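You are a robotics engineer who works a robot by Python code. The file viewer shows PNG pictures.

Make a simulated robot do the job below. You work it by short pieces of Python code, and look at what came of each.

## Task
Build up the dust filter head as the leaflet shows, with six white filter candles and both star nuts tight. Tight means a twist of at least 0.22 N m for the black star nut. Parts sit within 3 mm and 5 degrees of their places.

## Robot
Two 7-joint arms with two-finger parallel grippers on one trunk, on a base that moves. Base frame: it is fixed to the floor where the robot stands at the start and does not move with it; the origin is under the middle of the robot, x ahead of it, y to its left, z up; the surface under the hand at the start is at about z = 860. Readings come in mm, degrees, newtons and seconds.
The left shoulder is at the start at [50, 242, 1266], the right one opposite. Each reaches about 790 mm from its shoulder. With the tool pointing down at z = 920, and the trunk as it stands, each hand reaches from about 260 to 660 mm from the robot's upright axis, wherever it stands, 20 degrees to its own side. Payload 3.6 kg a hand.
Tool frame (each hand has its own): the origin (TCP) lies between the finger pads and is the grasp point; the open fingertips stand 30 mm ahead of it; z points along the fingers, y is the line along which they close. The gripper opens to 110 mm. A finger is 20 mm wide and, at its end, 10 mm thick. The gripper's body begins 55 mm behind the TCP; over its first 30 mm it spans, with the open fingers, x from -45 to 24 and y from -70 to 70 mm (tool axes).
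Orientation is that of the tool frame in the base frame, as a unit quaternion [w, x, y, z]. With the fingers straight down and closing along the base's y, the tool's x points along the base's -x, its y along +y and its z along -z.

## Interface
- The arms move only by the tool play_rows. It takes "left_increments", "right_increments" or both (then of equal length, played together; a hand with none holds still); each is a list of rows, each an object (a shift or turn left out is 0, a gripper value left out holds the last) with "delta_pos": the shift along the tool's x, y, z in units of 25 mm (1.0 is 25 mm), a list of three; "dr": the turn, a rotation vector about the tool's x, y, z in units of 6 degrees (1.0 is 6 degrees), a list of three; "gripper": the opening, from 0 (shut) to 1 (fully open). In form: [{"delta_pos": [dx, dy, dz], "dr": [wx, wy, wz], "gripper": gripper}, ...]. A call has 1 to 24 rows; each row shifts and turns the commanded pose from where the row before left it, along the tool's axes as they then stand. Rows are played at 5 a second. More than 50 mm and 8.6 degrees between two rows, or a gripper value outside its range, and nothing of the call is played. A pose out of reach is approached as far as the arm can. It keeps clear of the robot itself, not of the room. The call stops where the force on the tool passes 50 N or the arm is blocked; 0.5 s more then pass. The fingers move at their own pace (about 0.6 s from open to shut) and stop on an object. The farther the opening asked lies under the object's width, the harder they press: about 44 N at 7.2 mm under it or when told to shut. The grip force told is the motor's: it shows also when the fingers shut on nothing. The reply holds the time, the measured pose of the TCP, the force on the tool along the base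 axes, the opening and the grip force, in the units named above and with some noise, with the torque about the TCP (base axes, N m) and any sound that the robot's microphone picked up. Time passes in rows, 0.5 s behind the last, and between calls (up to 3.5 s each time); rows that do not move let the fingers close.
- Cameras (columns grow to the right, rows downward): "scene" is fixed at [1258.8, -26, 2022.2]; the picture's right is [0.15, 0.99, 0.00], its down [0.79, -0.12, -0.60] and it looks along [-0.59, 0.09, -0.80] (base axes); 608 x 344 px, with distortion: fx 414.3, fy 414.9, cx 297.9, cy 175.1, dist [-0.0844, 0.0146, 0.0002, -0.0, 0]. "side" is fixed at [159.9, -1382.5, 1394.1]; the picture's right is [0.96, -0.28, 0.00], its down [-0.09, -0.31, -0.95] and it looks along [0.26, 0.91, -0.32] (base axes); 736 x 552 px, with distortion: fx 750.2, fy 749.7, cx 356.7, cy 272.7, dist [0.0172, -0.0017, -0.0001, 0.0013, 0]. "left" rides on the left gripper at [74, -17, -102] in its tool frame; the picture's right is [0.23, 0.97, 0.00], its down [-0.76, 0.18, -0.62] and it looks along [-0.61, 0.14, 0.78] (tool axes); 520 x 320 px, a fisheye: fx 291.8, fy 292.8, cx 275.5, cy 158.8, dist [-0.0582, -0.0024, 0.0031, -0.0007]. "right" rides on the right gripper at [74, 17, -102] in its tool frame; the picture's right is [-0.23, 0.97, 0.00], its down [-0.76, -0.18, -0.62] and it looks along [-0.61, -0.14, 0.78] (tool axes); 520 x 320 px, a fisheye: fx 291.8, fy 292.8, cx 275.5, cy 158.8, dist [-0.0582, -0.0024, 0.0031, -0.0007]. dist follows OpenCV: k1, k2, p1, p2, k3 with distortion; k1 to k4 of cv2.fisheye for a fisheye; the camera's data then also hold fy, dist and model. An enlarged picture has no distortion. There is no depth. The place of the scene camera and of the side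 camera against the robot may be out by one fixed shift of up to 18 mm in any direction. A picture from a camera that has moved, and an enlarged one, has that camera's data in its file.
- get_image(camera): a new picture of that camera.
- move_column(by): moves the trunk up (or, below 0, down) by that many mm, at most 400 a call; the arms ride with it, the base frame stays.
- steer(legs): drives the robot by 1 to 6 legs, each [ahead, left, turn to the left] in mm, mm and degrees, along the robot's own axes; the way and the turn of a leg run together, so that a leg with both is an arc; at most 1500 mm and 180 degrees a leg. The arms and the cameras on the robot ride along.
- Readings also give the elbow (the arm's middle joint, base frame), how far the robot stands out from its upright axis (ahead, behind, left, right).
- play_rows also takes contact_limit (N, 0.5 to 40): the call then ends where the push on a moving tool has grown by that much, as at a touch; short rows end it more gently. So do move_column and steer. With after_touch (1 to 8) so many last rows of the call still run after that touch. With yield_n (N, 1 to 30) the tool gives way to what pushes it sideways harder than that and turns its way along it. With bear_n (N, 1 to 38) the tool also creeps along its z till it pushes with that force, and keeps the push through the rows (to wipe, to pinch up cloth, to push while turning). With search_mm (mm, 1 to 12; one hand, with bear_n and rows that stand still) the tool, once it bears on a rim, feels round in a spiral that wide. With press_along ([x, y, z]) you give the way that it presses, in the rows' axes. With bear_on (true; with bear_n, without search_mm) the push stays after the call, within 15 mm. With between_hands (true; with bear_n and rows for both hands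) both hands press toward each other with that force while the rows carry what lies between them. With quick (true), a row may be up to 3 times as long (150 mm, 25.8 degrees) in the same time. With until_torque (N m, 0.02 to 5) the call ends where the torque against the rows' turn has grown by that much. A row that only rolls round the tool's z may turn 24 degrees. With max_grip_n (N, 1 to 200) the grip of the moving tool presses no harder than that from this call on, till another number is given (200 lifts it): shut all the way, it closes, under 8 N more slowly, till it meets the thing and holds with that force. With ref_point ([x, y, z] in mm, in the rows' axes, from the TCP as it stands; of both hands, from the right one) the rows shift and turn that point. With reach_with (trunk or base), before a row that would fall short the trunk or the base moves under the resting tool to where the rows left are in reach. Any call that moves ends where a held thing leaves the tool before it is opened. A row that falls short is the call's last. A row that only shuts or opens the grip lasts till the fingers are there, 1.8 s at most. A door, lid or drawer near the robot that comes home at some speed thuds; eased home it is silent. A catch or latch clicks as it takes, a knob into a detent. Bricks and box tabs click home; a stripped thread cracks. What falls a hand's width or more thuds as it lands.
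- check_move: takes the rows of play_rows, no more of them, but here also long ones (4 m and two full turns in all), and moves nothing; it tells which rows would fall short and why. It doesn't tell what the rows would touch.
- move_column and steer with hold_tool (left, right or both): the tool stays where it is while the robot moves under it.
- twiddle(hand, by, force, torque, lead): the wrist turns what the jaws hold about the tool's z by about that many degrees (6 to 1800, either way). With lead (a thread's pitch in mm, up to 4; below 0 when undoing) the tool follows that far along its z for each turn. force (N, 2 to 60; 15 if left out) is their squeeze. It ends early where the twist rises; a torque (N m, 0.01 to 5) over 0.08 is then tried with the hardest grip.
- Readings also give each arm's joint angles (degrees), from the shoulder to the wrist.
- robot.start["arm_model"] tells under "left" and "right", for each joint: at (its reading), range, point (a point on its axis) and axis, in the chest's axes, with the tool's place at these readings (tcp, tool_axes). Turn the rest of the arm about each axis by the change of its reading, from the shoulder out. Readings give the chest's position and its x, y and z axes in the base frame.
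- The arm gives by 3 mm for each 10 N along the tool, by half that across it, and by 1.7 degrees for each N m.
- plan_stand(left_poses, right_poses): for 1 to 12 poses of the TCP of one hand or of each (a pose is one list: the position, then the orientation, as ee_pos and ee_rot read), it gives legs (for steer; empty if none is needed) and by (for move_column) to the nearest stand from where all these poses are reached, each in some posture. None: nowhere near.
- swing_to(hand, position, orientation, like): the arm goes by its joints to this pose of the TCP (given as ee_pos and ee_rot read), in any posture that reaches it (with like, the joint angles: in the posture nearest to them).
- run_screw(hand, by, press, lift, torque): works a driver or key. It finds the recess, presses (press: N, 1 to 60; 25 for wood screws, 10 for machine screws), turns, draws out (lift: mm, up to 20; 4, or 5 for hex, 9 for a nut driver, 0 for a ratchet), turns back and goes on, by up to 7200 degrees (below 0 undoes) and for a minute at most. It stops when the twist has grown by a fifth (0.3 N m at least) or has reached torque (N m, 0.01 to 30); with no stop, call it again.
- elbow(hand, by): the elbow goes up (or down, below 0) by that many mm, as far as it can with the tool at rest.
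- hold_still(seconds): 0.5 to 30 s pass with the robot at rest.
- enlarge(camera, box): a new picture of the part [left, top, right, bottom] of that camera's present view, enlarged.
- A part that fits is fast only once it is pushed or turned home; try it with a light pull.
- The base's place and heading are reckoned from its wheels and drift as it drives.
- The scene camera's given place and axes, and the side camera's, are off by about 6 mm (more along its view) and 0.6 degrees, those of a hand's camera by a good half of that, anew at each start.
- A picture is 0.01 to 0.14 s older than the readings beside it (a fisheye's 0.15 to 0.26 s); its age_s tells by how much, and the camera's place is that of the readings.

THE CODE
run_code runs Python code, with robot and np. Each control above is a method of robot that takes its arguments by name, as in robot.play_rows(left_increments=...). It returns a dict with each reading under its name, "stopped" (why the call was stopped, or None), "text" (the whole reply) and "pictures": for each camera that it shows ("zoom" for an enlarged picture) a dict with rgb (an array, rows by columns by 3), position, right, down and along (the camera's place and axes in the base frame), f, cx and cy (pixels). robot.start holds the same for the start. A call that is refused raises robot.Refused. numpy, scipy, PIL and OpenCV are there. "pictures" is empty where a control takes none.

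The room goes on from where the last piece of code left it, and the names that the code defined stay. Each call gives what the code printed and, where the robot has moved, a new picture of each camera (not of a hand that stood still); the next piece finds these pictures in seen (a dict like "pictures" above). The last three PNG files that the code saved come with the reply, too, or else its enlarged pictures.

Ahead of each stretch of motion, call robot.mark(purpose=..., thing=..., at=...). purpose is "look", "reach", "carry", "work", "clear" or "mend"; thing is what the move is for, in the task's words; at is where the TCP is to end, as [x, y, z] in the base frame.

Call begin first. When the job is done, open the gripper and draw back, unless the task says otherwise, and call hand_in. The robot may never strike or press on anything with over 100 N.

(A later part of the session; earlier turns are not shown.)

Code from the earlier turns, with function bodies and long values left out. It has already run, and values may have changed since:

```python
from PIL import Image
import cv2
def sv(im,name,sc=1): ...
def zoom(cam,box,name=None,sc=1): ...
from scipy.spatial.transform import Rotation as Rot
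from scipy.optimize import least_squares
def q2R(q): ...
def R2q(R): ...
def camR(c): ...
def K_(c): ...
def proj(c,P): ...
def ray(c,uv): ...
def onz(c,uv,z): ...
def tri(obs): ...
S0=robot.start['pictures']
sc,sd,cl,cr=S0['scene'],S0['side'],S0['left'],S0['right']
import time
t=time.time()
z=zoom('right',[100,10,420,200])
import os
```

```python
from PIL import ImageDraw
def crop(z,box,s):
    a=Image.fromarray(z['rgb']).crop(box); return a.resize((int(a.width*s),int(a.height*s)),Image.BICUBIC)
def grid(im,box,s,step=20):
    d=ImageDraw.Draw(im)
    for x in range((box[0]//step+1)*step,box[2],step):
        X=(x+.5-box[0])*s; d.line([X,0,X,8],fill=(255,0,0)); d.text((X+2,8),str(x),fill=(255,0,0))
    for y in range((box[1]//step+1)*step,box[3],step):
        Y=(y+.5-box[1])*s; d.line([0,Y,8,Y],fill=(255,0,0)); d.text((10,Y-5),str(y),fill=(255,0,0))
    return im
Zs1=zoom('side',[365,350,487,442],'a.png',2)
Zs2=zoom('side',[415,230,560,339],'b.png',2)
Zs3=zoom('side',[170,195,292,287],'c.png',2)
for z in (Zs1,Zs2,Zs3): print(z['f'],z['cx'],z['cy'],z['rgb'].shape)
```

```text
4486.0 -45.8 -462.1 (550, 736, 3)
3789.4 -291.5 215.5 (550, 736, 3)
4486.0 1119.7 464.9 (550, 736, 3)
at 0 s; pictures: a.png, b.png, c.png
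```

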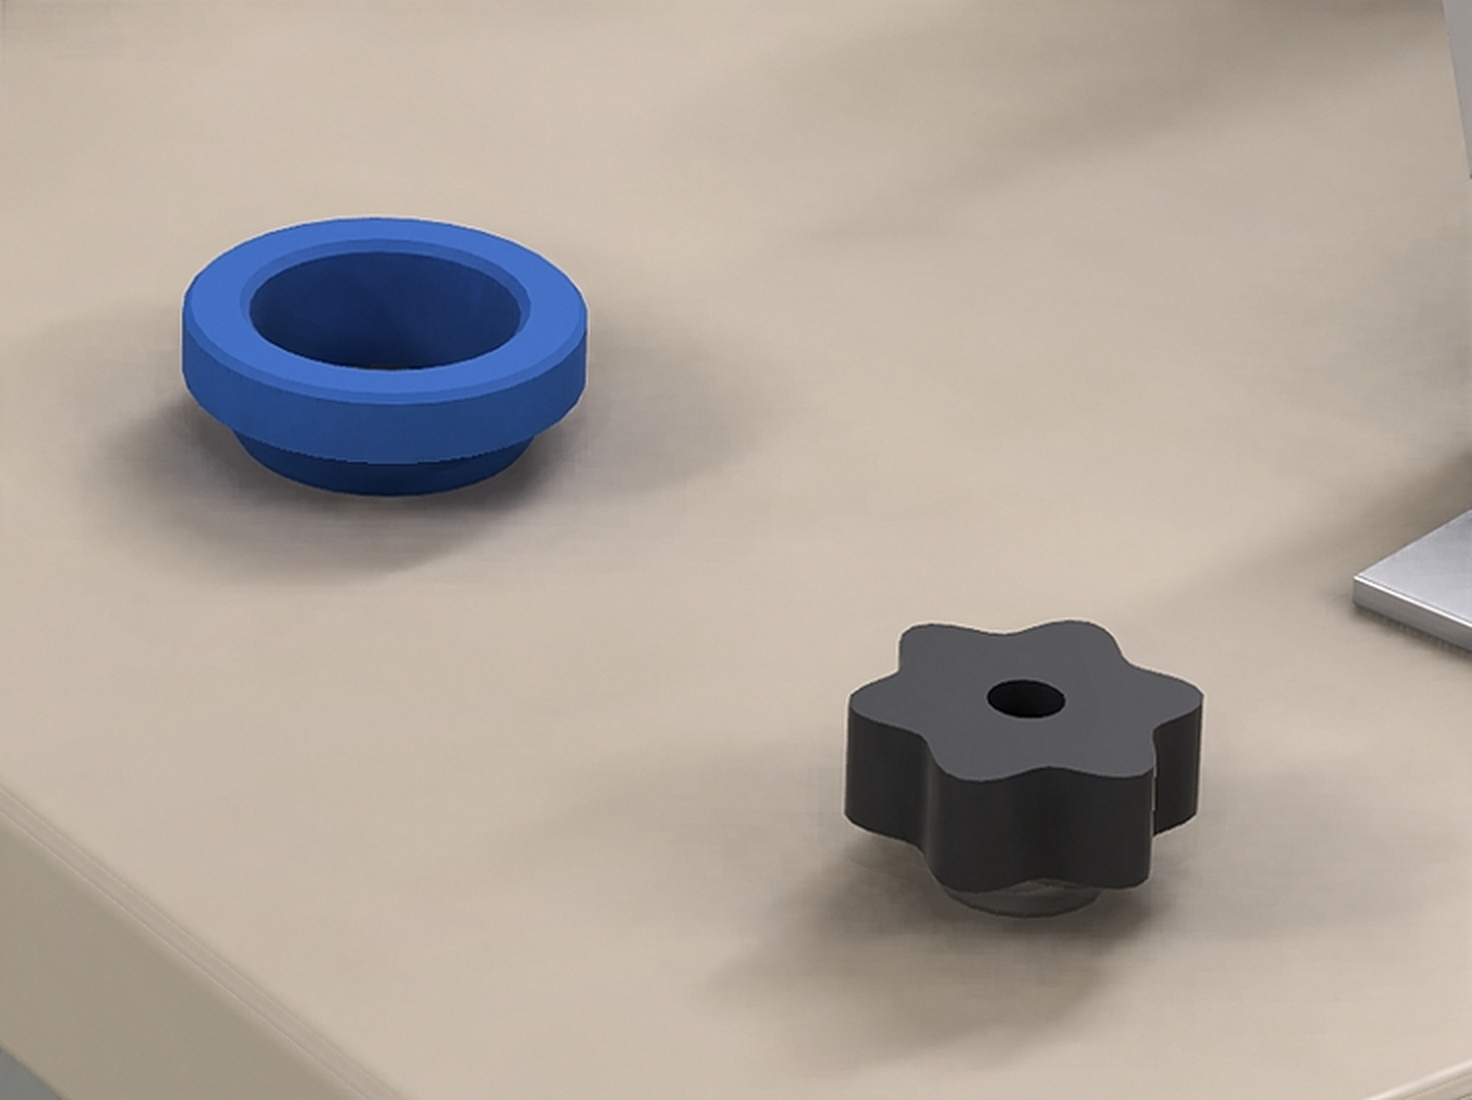

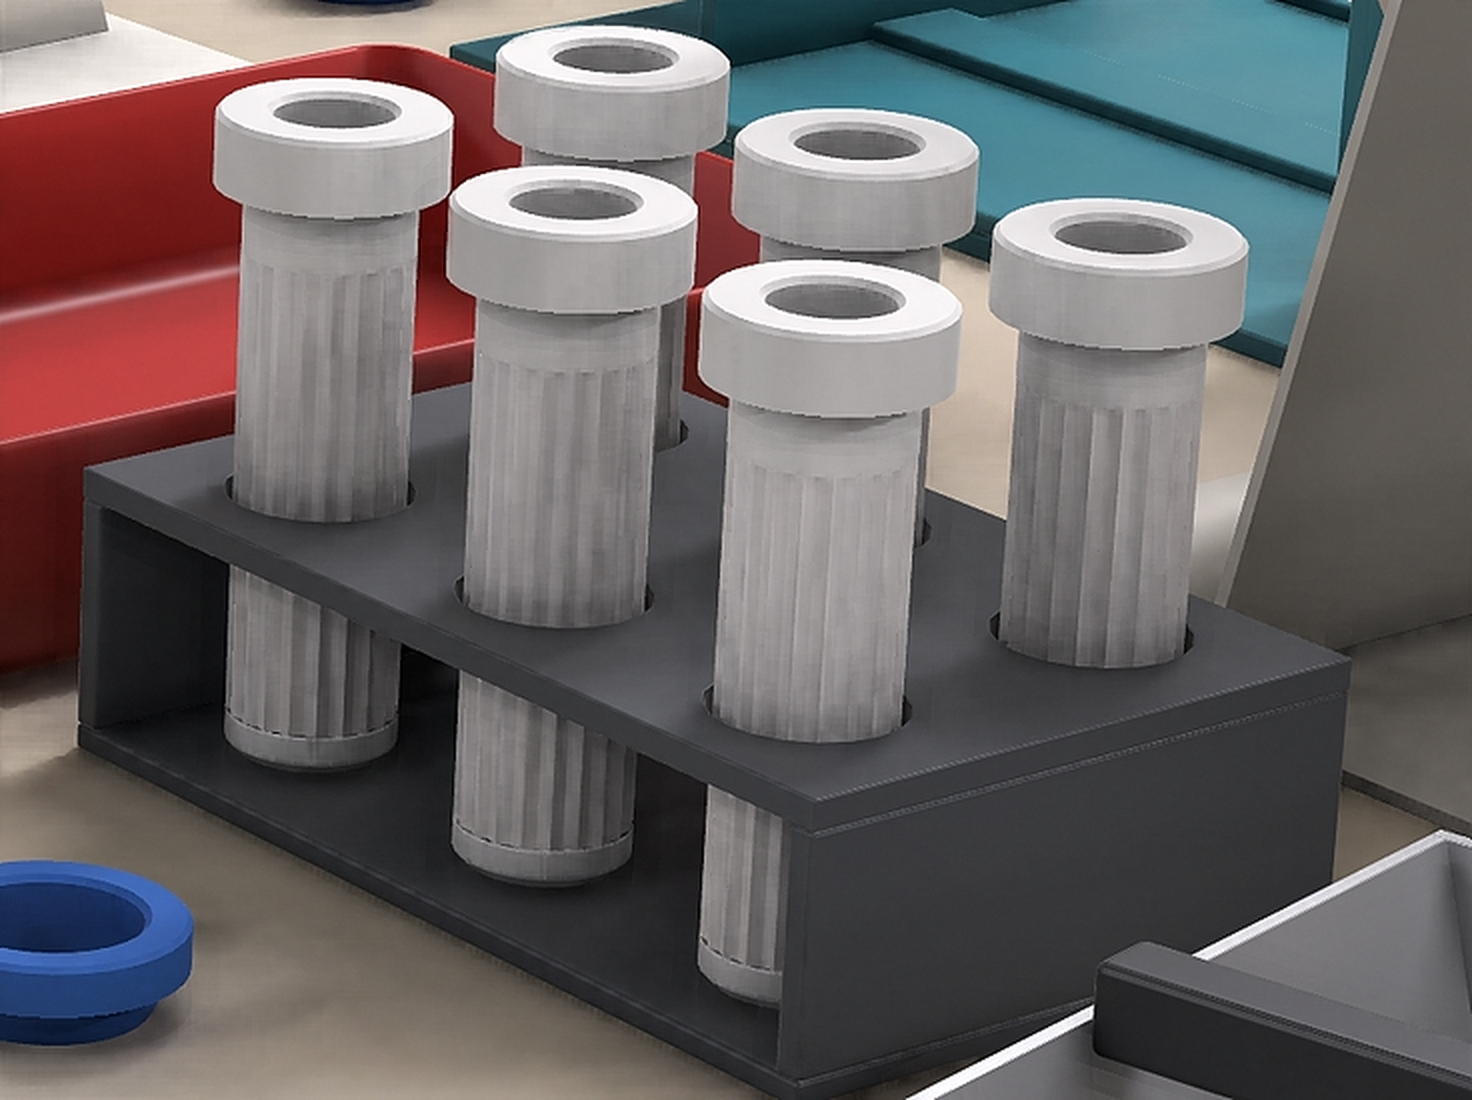

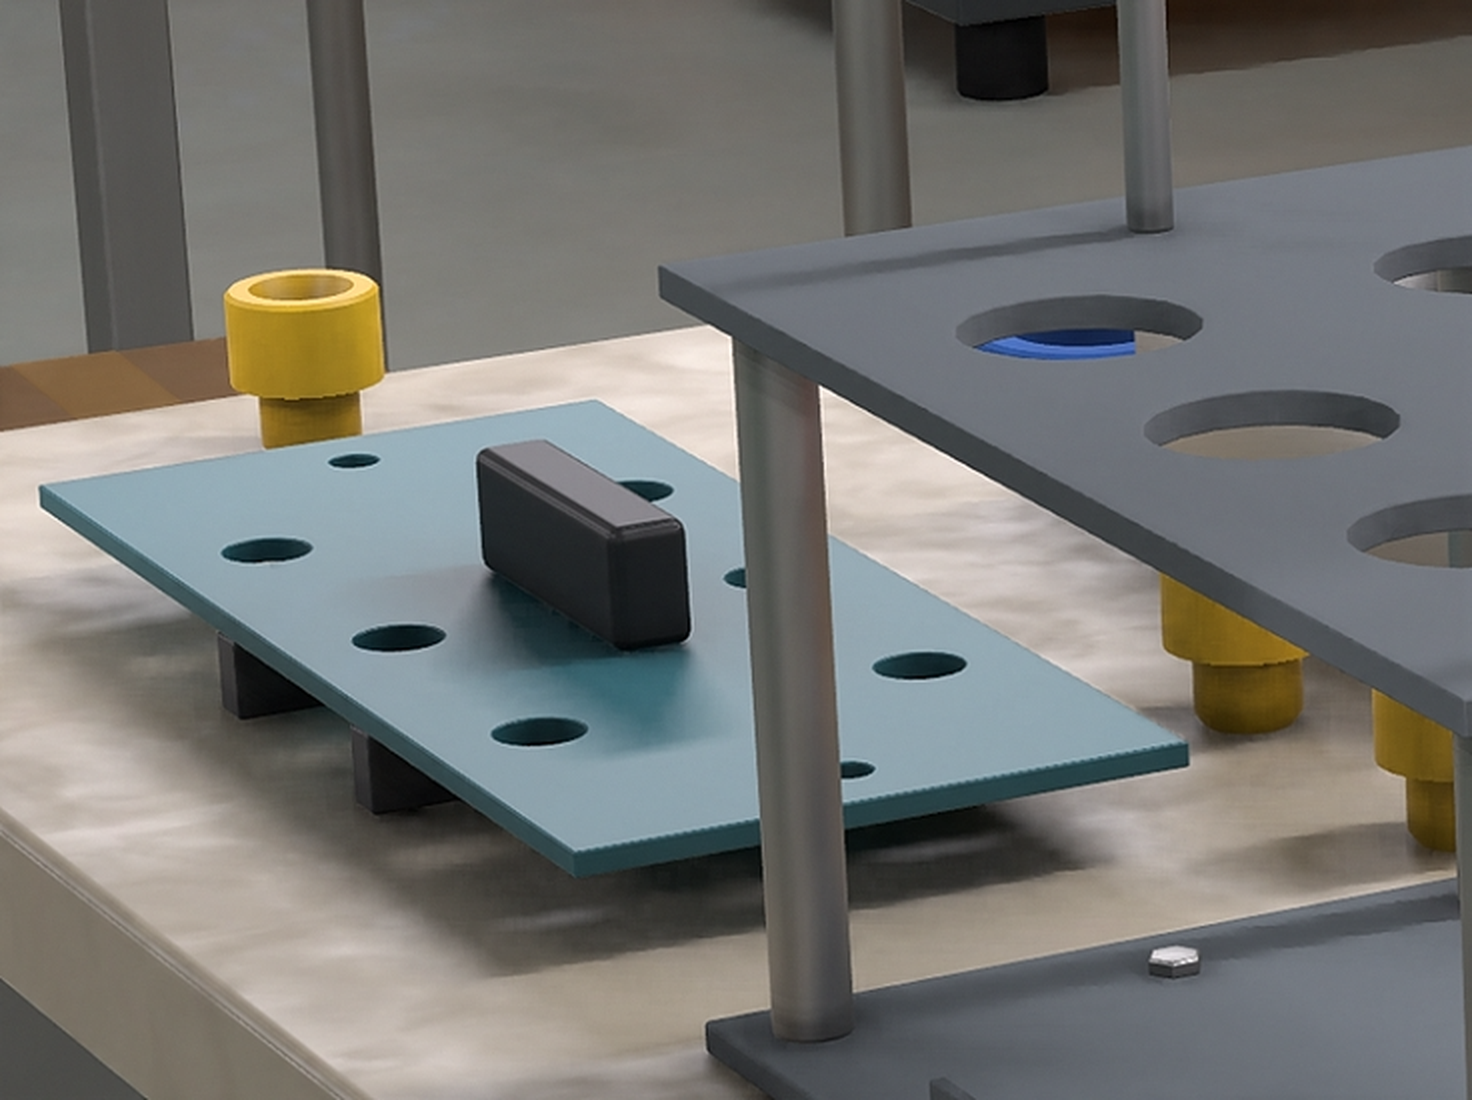

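```python
A1=zoom('side',[165,170,385,335]);A2=zoom('side',[335,220,565,440]);A3=zoom('scene',[190,105,420,235]);A4=zoom('scene',[70,180,290,320]);A5=zoom('right',[100,10,420,200])
def nrm(c,uv):
    v=ray(c,uv)[0]@camR(c).T; return v
OBS=[]  # (cam, nominal pos, nominal R, name, unit dir in cam, sigma rad)
def add(cam,c,s,d,sig):
    for n,uv in d.items():
        OBS.append(dict(cam=cam,p=np.array(c['position']),R=camR(c),n=n,v=nrm(c,(np.array(uv)+.5)/s-.5),sig=sig/s/c['f']))
add('side',A1,1.8,dict(sL=(597,69),sR=(965,215),cNL=(359,285),cNR=(762,500),cFR=(1238,417),cFL=(785,222),hN3=(570,314),hN2=(667,362),hN1=(772,416),hF3=(779,282),hF2=(880,328),hF1=(991,377),y4=(180,294),pNL=(49,394),pNR=(316,578),pFR=(625,525),pFL=(330,351)),2)
add('side',A2,1.8,dict(n2=(231,512),r1=(422,698),r2=(524,455),n1=(662,848),kN3=(652,95),kN2=(757,135),kN1=(873,178),kF3=(776,71),kF2=(885,109),kF1=(1002,150)),2)
add('scene',A3,2,dict(sR=(127,265),sL=(522,135),cNR=(68,257),cNL=(506,114),cFL=(612,292),cFR=(154,457),hN1=(207,265),hN2=(316,229),hN3=(422,194),hF1=(249,356),hF2=(361,318),hF3=(469,280),y1=(375,537),y2=(660,381),y3=(778,336),y4=(1072,124),r3=(646,585),r4=(1127,324),pNR=(583,210),pNL=(933,89),pFL=(1020,204),pFR=(659,332)),2)
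add('scene',A4,2,dict(n1=(195,205),r1=(394,143),n2=(624,86),r2=(677,245),kN1=(569,349),kN2=(682,305),kN3=(791,263),kF1=(599,448),kF2=(715,402),kF3=(827,357)),2)
add('right',A5,1,dict(n2=(271.5,190),r1=(152,236),n1=(74.5,285),r2=(324,285),sR=(473,199),kN1=(316,412),kN2=(364,398),kN3=(417,379)),1.5)
add('right',cr,2.5,dict(hF1=(1063,110),hF2=(1171,71),hF3=(1259,40),r3=(1224,187)),3)
add('left',cl,2.5,dict(y2=(693,58),y3=(820,54),y1=(412,138),r3=(612,212),r4=(1078,156),r1=(66,60),sR=(143,86),hF1=(275,84),hF2=(373,61),hF3=(485,37),cFR=(208,168),cFL=(630,91),pFL=(1086,16),kN1=(121,342),kN2=(166,335),kN3=(216,327)),3)
CAMS=['scene','side','left','right']
def corr(p,R,d): # d: shift in cam axes (3), rotvec in cam axes (3, rad)
    return p+R.T@d[:3], Rot.from_rotvec(d[3:]).as_matrix()@R
def BA(OBS,P0=None,cal0=None,extra=None,verbose=True):
    names=sorted({o['n'] for o in OBS}); ix={n:i for i,n in enumerate(names)}
    X0=[]
    for n in names:
        if P0 and n in P0: X0.append(P0[n]); continue
        A=np.zeros((3,3));b=np.zeros(3)
        for o in OBS:
            if o['n']==n:
                v=o['v']@o['R'];M=np.eye(3)-np.outer(v,v);A+=M;b+=M@o['p']
        A[2,2]+=1e-4;b[2]+=1e-4*900
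        X0.append(np.linalg.solve(A,b))
    x0=np.r_[np.zeros(27),np.ravel(X0)]
    ci=np.array([CAMS.index(o['cam']) for o in OBS]); pi=np.array([ix[o['n']] for o in OBS])
    p=np.array([o['p'] for o in OBS]);R=np.array([o['R'] for o in OBS]);v=np.array([o['v'] for o in OBS]);sg=np.array([o['sig'] for o in OBS])
    e1=np.cross([0,1,0],v);e1/=np.linalg.norm(e1,axis=1)[:,None];e2=np.cross(v,e1)
    def f(x,raw=False):
        d=x[:24].reshape(4,6);sh=x[24:27];X=x[27:].reshape(-1,3)
        dR=Rot.from_rotvec(d[:,3:]*1e-3).as_matrix()
        Y=np.einsum('nij,nj->ni',R,X[pi]-p-sh*(ci<2)[:,None])-d[ci,:3]
        Y=np.einsum('nij,nj->ni',dR[ci],Y);D=np.linalg.norm(Y,axis=1);Y/=D[:,None]
        r=np.c_[(Y*e1).sum(1),(Y*e2).sum(1)]
        if raw: return r*D[:,None]
        pr=np.r_[(d[:2]/[4,4,7,7,7,7]).ravel(),(d[2:]/[2,2,3,4,4,4]).ravel(),sh/10]
        ex=extra({n:X[i] for n,i in ix.items()}) if extra else []
        return np.r_[(r/sg[:,None]).ravel(),pr,ex]
    s=least_squares(f,x0,loss='soft_l1',f_scale=2)
    x=s.x;d=x[:24].reshape(4,6).copy();d[:,3:]*=1e-3
    cal={c:d[i] for i,c in enumerate(CAMS)};cal['sh']=x[24:27]
    P={n:x[27:].reshape(-1,3)[i] for n,i in ix.items()}
    rr=f(x,True)
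    if verbose:
        for i,c in enumerate(CAMS): print(c,x[6*i:6*i+6],'rms mm',np.sqrt((rr[ci==i]**2).mean()).round(2))
        print('shift',x[24:27],'cost',s.cost)
        for o,r in zip(OBS,rr):
            if np.linalg.norm(r)>1.5: print('  out',o['cam'],o['n'],r)
    return cal,P
CAL,PT=BA(OBS)
for n,p in PT.items(): print(n,p)
```

```text
scene [-0.56  0.74  2.13 -4.28 -4.26  4.09] rms mm 0.38
side [-0.53  0.65  1.75  5.    4.4  -4.14] rms mm 0.14
left [ 0.58  1.25  2.84  3.83  1.49 -1.43] rms mm 0.95
right [-1.26 -0.54 -2.96  1.37 -1.29  5.37] rms mm 1.1
shift [ -2.02  -0.69 -13.48] cost 14.524307097790992
  out right r1 [0.25 1.87]
  out right r2 [-1.06 -1.39]
  out right kN1 [0.76 4.29]
  out left r1 [-1.91  1.58]
  out left pFL [-1.92  3.31]
cFL [455.01 122.03 998.88]
cFR [ 535.89 -152.13  998.67]
cNL [302.56  78.07 999.35]
cNR [ 382.78 -197.9  1000.72]
hF1 [ 474.31  -94.96 1000.63]
hF2 [ 455.14  -27.83 1000.11]
hF3 [ 435.75   38.37 1000.14]
hN1 [ 402.08 -115.79 1000.44]
hN2 [ 382.68  -48.81 1000.56]
hN3 [ 363.15   18.03 1000.15]
kF1 [ 775.52 -276.23  988.18]
kF2 [ 757.24 -213.62  988.06]
kF3 [ 738.6  -151.22  988.04]
kN1 [ 712.38 -294.66  988.15]
kN2 [ 693.93 -231.94  988.34]
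kN3 [ 675.78 -169.73  988.5 ]
n1 [ 517.8  -566.78  884.02]
n2 [ 463.47 -292.78  883.71]
pFL [323.66 430.15 880.65]
pFR [400.52 164.33 880.43]
pNL [209.41 397.3  881.22]
pNR [286.65 131.43 881.47]
r1 [ 484.7  -444.69  878.74]
r2 [ 590.16 -257.77  877.16]
r3 [585.95 124.6  875.68]
r4 [433.11 473.71 876.28]
sL [ 384.81   78.09 1066.63]
sR [ 453.23 -153.69 1067.17]
y1 [541.83 -34.21 896.73]
y2 [449.73 156.09 895.76]
y3 [424.55 238.12 895.47]
y4 [268.64 480.4  896.24]
at 0 s; pictures: 022_zoom.png, 023_zoom.png, 024_zoom.png
```

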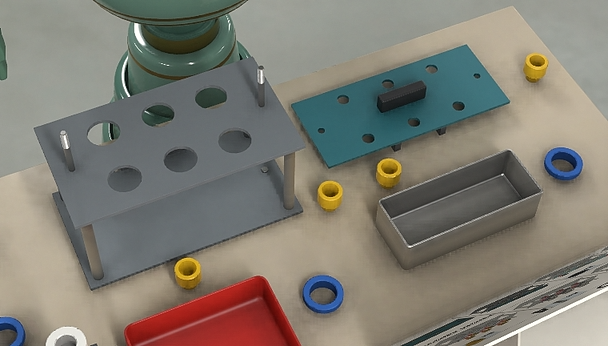

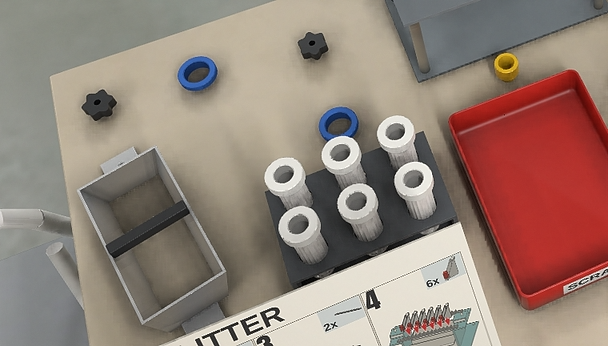

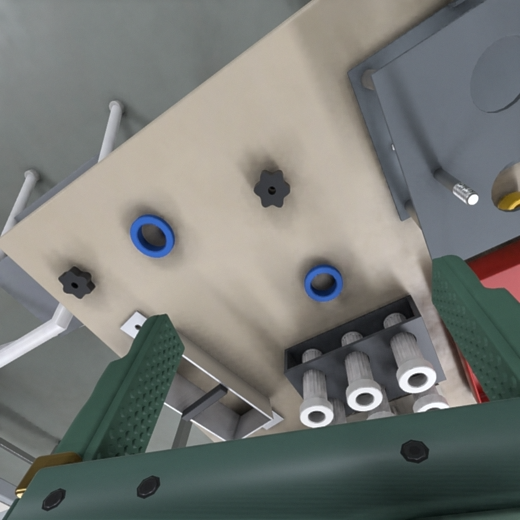

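```python
def fix(c,cam,cal=None):
    cal=cal or CAL
    c=dict(c);R=camR(c);p=np.array(c['position'],float)+(cal['sh'] if cam in('scene','side') else 0)
    p,R=corr(p,R,cal[cam]); c['raw']=(np.array(c['position'],float),camR(c)); c['cam']=cam
    c.update(position=p,right=R[0],down=R[1],along=R[2]);return c
def cur(cam):
    if cam in('scene','side'): return S0[cam]
    return robot.get_image(camera=cam)['pictures'][cam]
def zat(cam,P,size,base=None):
    c=fix(base or cur(cam),cam);uv=proj(c,P)[0];D=np.linalg.norm(np.array(P)-c['position'])
    H,W=c['rgb'].shape[:2]
    h=max(size/D*c['f']/2, 8)
    if cam=='scene': hh=max(h,28.6);hw=hh*W/H
    elif cam=='side': hh=max(h,46);hw=hh*W/H
    else: hh=hw=max(h,26)
    hw=min(hw,W/2);hh=min(hh,H/2)
    u=np.clip(uv[0],hw,W-hw);v=np.clip(uv[1],hh,H-hh)
    return fix(zoom(cam,[int(round(u-hw)),int(round(v-hh)),int(round(u+hw)),int(round(v+hh))]),cam)
def over(c,pts=(),lines=(),s=2,name=None,box=None):
    im=Image.fromarray(c['rgb']); 
    box=box or (0,0,im.width,im.height)
    im=im.crop(box); im=im.resize((int(im.width*s),int(im.height*s)),Image.BICUBIC);d=ImageDraw.Draw(im)
    T=lambda uv:(uv+.5-np.array(box[:2]))*s-.5
    for P in pts:
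        u,v=T(proj(c,P)[0]);d.line([u-5,v,u+5,v],fill=(255,0,0));d.line([u,v-5,u,v+5],fill=(255,0,0))
    for L in lines:
        uv=T(proj(c,L));d.line([tuple(x) for x in uv],fill=(255,0,255))
    if name: im.save(name)
    return im
def circ(P,r,n=60):
    a=np.linspace(0,2*np.pi,n+1);return np.array(P)+np.c_[r*np.cos(a),r*np.sin(a),0*a]
def fingerlines(p,R,w):
    L=[]
    for sg in(-1,1):
        L.append(np.array([[-10,sg*w/2,-30],[-10,sg*w/2,30],[10,sg*w/2,30],[10,sg*w/2,-30]])@R.T+p)
        L.append(np.array([[-10,sg*w/2,30],[-10,sg*(w/2+10),30],[10,sg*(w/2+10),30],[10,sg*w/2,30]])@R.T+p)
    return L
st=robot.start
pR,RR=np.array(st['right_ee_pos']),q2R(st['right_ee_rot']);pL,RL=np.array(st['left_ee_pos']),q2R(st['left_ee_rot'])
G1=zat('scene',pR+[0,0,20],170);G2=zat('side',pR+[0,0,20],150);G3=zat('scene',pL+[0,0,20],170)
over(G1,[pR],fingerlines(pR,RR,110.2),2.4,'a.png');over(G2,[pR],fingerlines(pR,RR,110.2),2,'b.png');over(G3,[pL],fingerlines(pL,RL,110.1),2.4,'c.png')
```

```text
at 0 s; pictures: a.png, b.png, c.png
```

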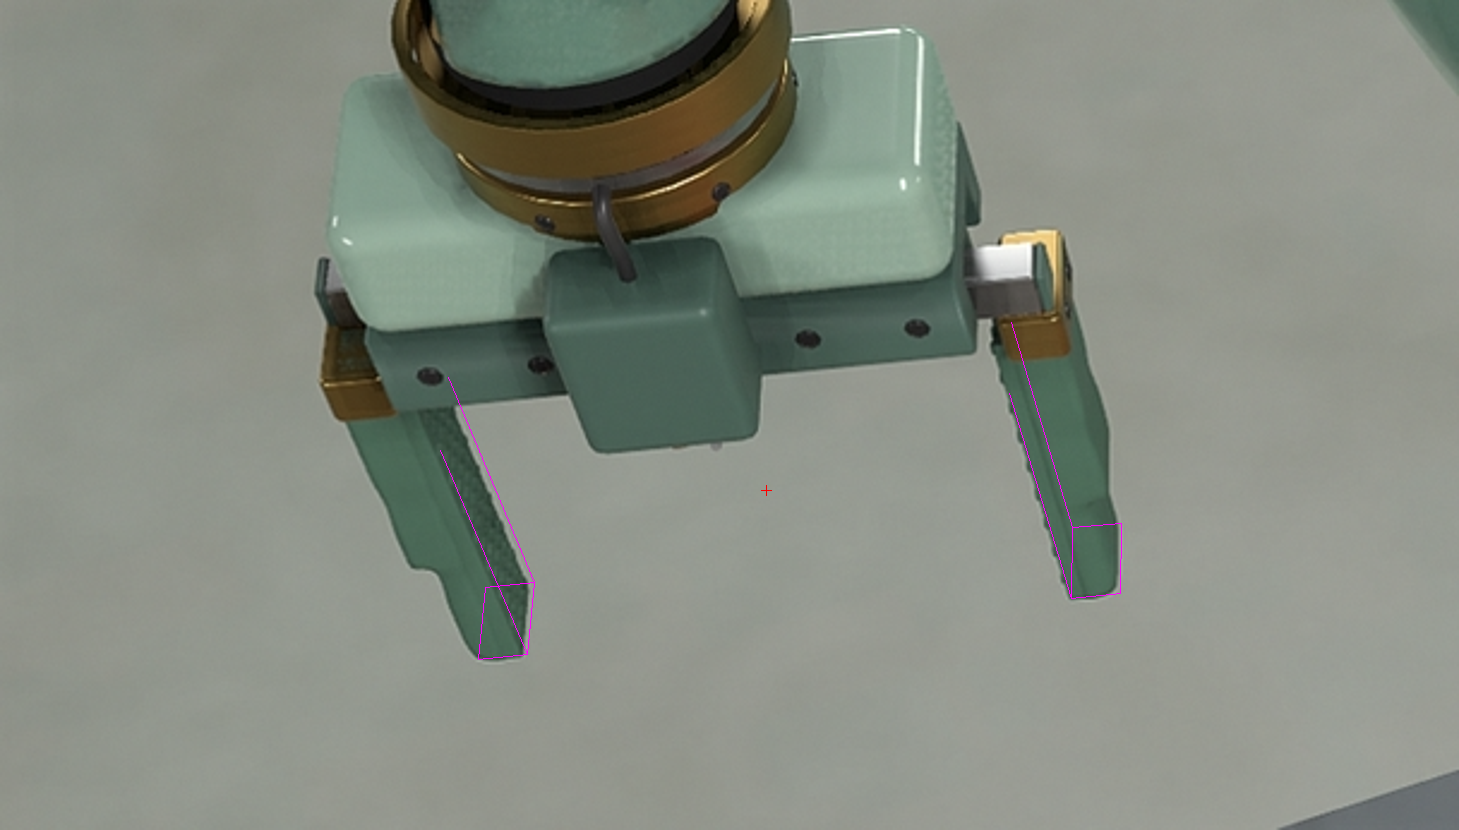

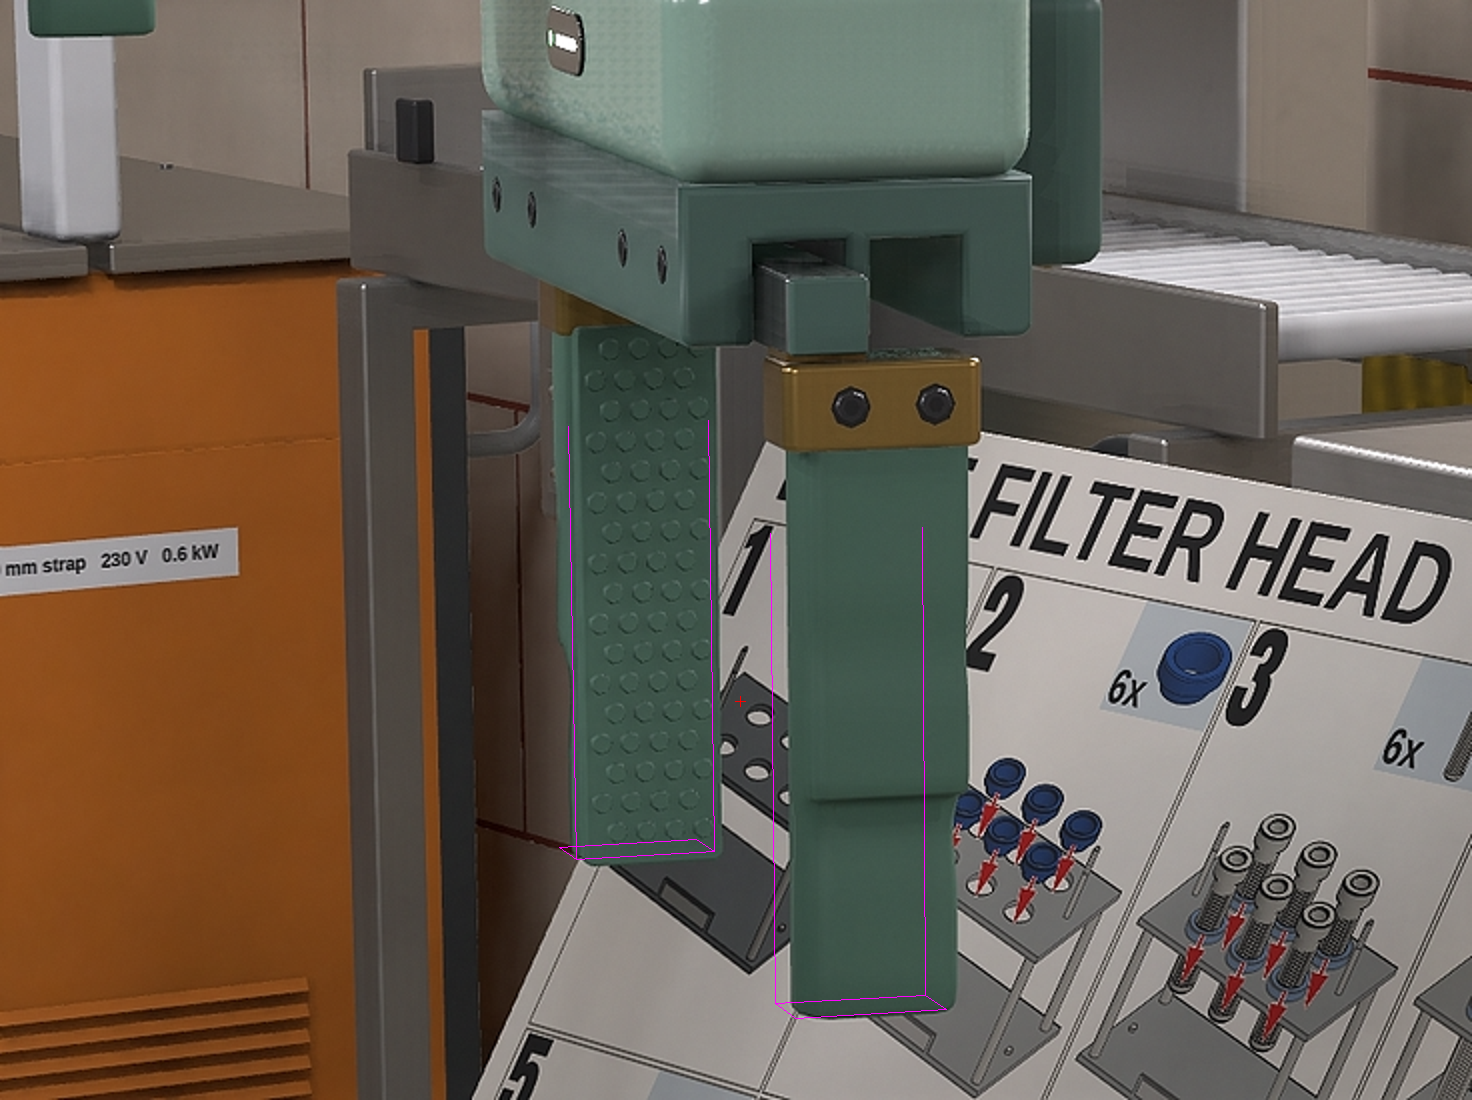

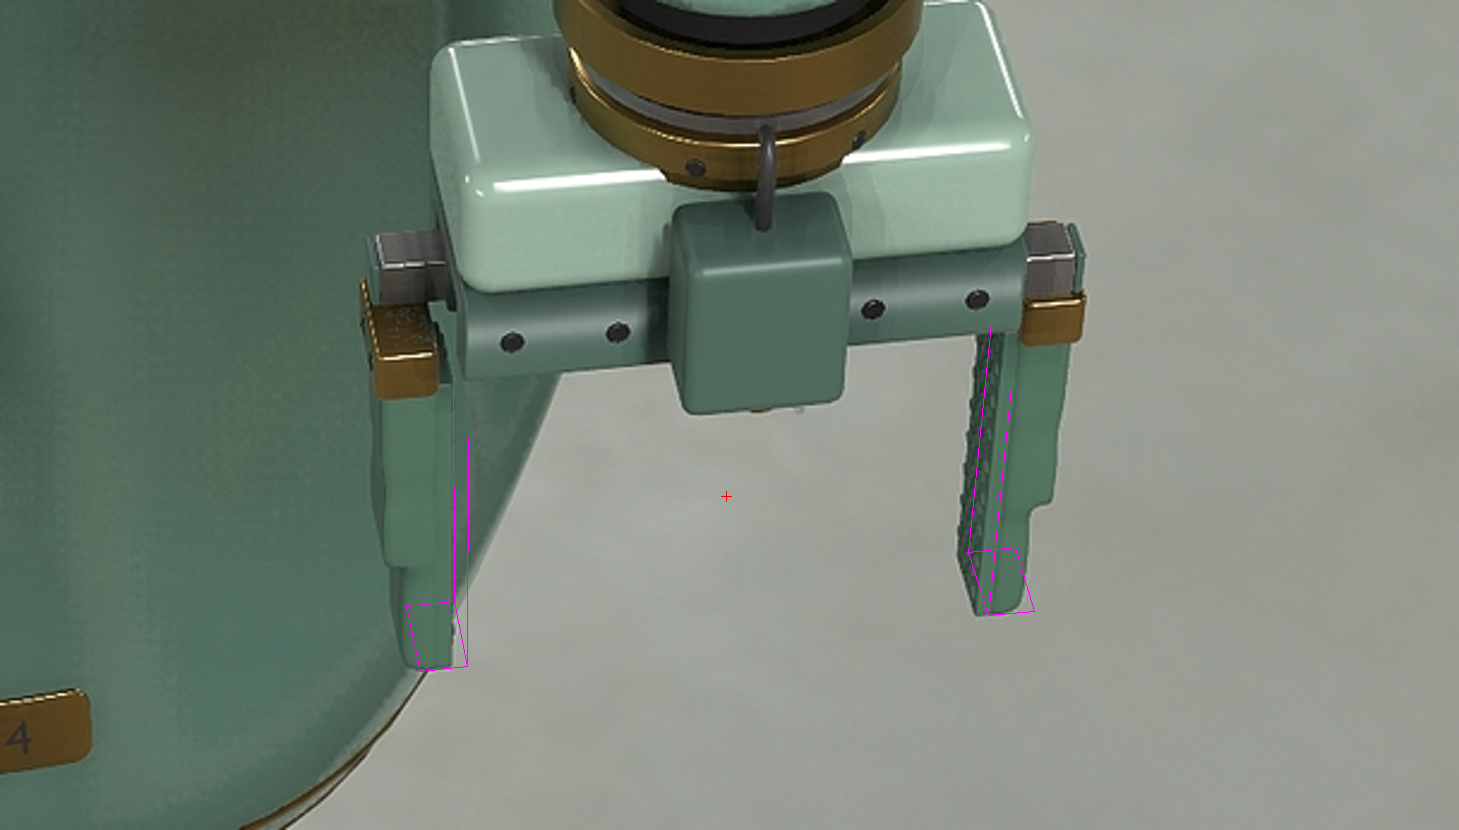

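```python
from scipy.ndimage import map_coordinates, gaussian_filter
def samp(img,uv):
    uv=np.asarray(uv);sh=uv.shape[:-1];u=uv.reshape(-1,2)
    if img.ndim==2: return map_coordinates(img,[u[:,1],u[:,0]],order=1,mode='nearest').reshape(sh)
    return np.stack([map_coordinates(img[...,k],[u[:,1],u[:,0]],order=1,mode='nearest') for k in range(img.shape[2])],-1).reshape(sh+(img.shape[2],))
def scoremap(c,kind):
    I=c['rgb'].astype(float);r,g,b=I[...,0],I[...,1],I[...,2];s=I.sum(2)+30
    if kind=='blue': M=np.clip((b-r)/s*3,0.15,0.75)
    elif kind=='yellow': M=np.clip((r-b)/s*3,0.5,1.2)
    elif kind=='white': M=I.mean(2)/255
    elif kind=='dark': M=-I.mean(2)/255
    elif kind=='teal': M=np.clip((g+b-2*r)/s*3,0.0,0.6)
    else: return gaussian_filter(I/255,(0.7,0.7,0))
    return gaussian_filter(M,0.7)
def edges(M,uv,nr,w,thr):
    t=np.arange(-w,w+.01,0.25);S=samp(M,uv[:,None,:]+t[None,:,None]*nr[:,None,:])
    G=-(S[:,4:]-S[:,:-4]) if S.ndim==2 else np.linalg.norm(S[:,4:]-S[:,:-4],axis=2)
    tt=t[2:-2];k=G.argmax(1);ok=(G.max(1)>thr)&(k>0)&(k<len(tt)-1)
    off=np.zeros(len(uv))
    for i in range(len(uv)):
        lo,hi=max(k[i]-4,0),min(k[i]+5,len(tt));g=np.clip(G[i,lo:hi]-0.5*G[i,k[i]],0,None)+1e-12;off[i]=(g*tt[lo:hi]).sum()/g.sum()
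    H,W=M.shape[:2];E=uv+off[:,None]*nr;ok&=(E[:,0]>3)&(E[:,0]<W-4)&(E[:,1]>3)&(E[:,1]<H-4)
    return E,ok
AN=np.linspace(0,2*np.pi,180,endpoint=False);UC=np.c_[np.cos(AN),np.sin(AN),0*AN]
NR=np.c_[np.cos(AN[::2]),np.sin(AN[::2])]
def support(c,P,prof,Rm=None):
    X=np.concatenate([UC*r+[0,0,z] for r,z in prof])
    if Rm is not None: X=X@Rm.T
    uv=proj(c,X+P);k=(uv@NR.T).argmax(0);return uv[k]
def fit_sil(c,P0,prof,kind,ws=(4,1.5,0.8),thr=0.05,sel=None,Rm=None,dbg=None):
    # returns point (moved across the view only), scale, rms(mm), n
    M=scoremap(c,kind);P=np.array(P0,float);D=np.linalg.norm(P-c['position']);ppm=c['f']/((P-c['position'])@c['along'])
    v=(P-c['position'])/D;e1=np.cross(c['down'],v);e1/=np.linalg.norm(e1);e2=np.cross(v,e1);x=np.zeros(3)
    mod=lambda x:support(c,P+x[0]*e1+x[1]*e2,prof,Rm)+x[2]*ppm*NR
    for w in ws:
        E,ok=edges(M,mod(x),NR,max(w*ppm,2.0),thr)
        if sel is not None: ok&=sel(NR)
        if ok.sum()<8: return None
        f=lambda x:np.r_[((mod(x)-E)*NR).sum(1)[ok]/ppm,x[2]*0.7]
        x=least_squares(f,x,loss='cauchy',f_scale=max(w/6,0.12),diff_step=None,x_scale=1).x
    r=f(x)[:-1];Pn=P+x[0]*e1+x[1]*e2
    if dbg is not None: dbg.append((c,E[ok],mod(x)))
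    return Pn,round(x[2],2),round(float(np.median(abs(r))),2),int((abs(r)<0.35).sum())
def showdbg(dbg,name,cell=300,cols=5):
    rows=(len(dbg)+cols-1)//cols;W=Image.new('RGB',(cell*min(cols,len(dbg)),cell*rows))
    for i,(c,E,m) in enumerate(dbg):
        ce=(m.max(0)+m.min(0))/2;h=(m.max(0)-m.min(0)).max()*0.7;b=[int(ce[0]-h),int(ce[1]-h)];n=int(2*h)+1;s=cell/n
        im=Image.fromarray(c['rgb']).crop((b[0],b[1],b[0]+n,b[1]+n)).resize((cell,cell),Image.BICUBIC);d=ImageDraw.Draw(im)
        for u in (m+.5-b)*s-.5: d.point(tuple(u),fill=(0,255,0))
        for u in (E+.5-b)*s-.5: d.ellipse([u[0]-.8,u[1]-.8,u[0]+.8,u[1]+.8],fill=(255,0,0))
        W.paste(im,((i%cols)*cell,(i//cols)*cell))
    W.save(name)
PT['r5']=onz(fix(sc,'scene'),(404,300),877)[0];PT['r6']=onz(fix(sc,'scene'),(430,294),877)[0]
PT['y5']=onz(fix(sc,'scene'),(463,269),896)[0];PT['y6']=onz(fix(sc,'scene'),(492,257),896)[0]
vis={'scene':'r1 r2 r3 r4 r5 r6 y1 y2 y3 y4 y5 y6 n1 n2 kN1 kN2 kN3 kF1 kF2 kF3 hN1 hN2 hN3 hF1 hF2 hF3 sL sR'.split(),
 'side':'r1 r2 r3 r5 r6 y1 y4 n1 n2 kN1 kN2 kN3 kF1 kF2 kF3 hN1 hN2 hN3 hF1 hF2 hF3 sL sR'.split(),
 'right':'r1 r2 r3 n1 n2 kN1 kN2 kN3 hF1 hF2 hF3 sR'.split(),'left':'r1 r3 r4 y1 y2 y3 hF1 hF2 hF3 kN2 kN3 sR'.split()}
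Z0={}
for cam in vis:
    for n in vis[cam]: Z0[cam,n]=zat(cam,PT[n],80,base=S0[cam])
print(PT['r5'],PT['r6'],PT['y5'],PT['y6'])
def proflines(P,prof): return [circ(np.array(P)+[0,0,z],r) for r,z in prof]
def cbox(c,P,h):
    u=proj(c,P)[0];return (int(u[0]-h),int(u[1]-h),int(u[0]+h),int(u[1]+h))
RING=[(23.8,0),(25,-1.2),(25,-9),(19.5,-16),(18,-18)]
c=Z0['side','r1'];over(c,[PT['r1']],proflines(PT['r1'],RING),4,'a.png',cbox(c,PT['r1']-[0,0,8],130))
NOZ=[(15,0),(16,-1),(16,-21),(10.5,-34),(9,-36)]
c=Z0['side','y1'];over(c,[PT['y1']],proflines(PT['y1'],NOZ),5,'b.png',cbox(c,PT['y1']-[0,0,18],100))
c=Z0['side','hN1'];over(c,[],[circ(PT[n],20) for n in('hN1','hN2','hF1','hF2')],2,'c.png')
```

```text
[897.01 334.19 877.  ] [891.82 413.16 877.  ] [840.97 526.92 896.  ] [818.52 629.   896.  ]
at 0 s; pictures: a.png, b.png, c.png
```

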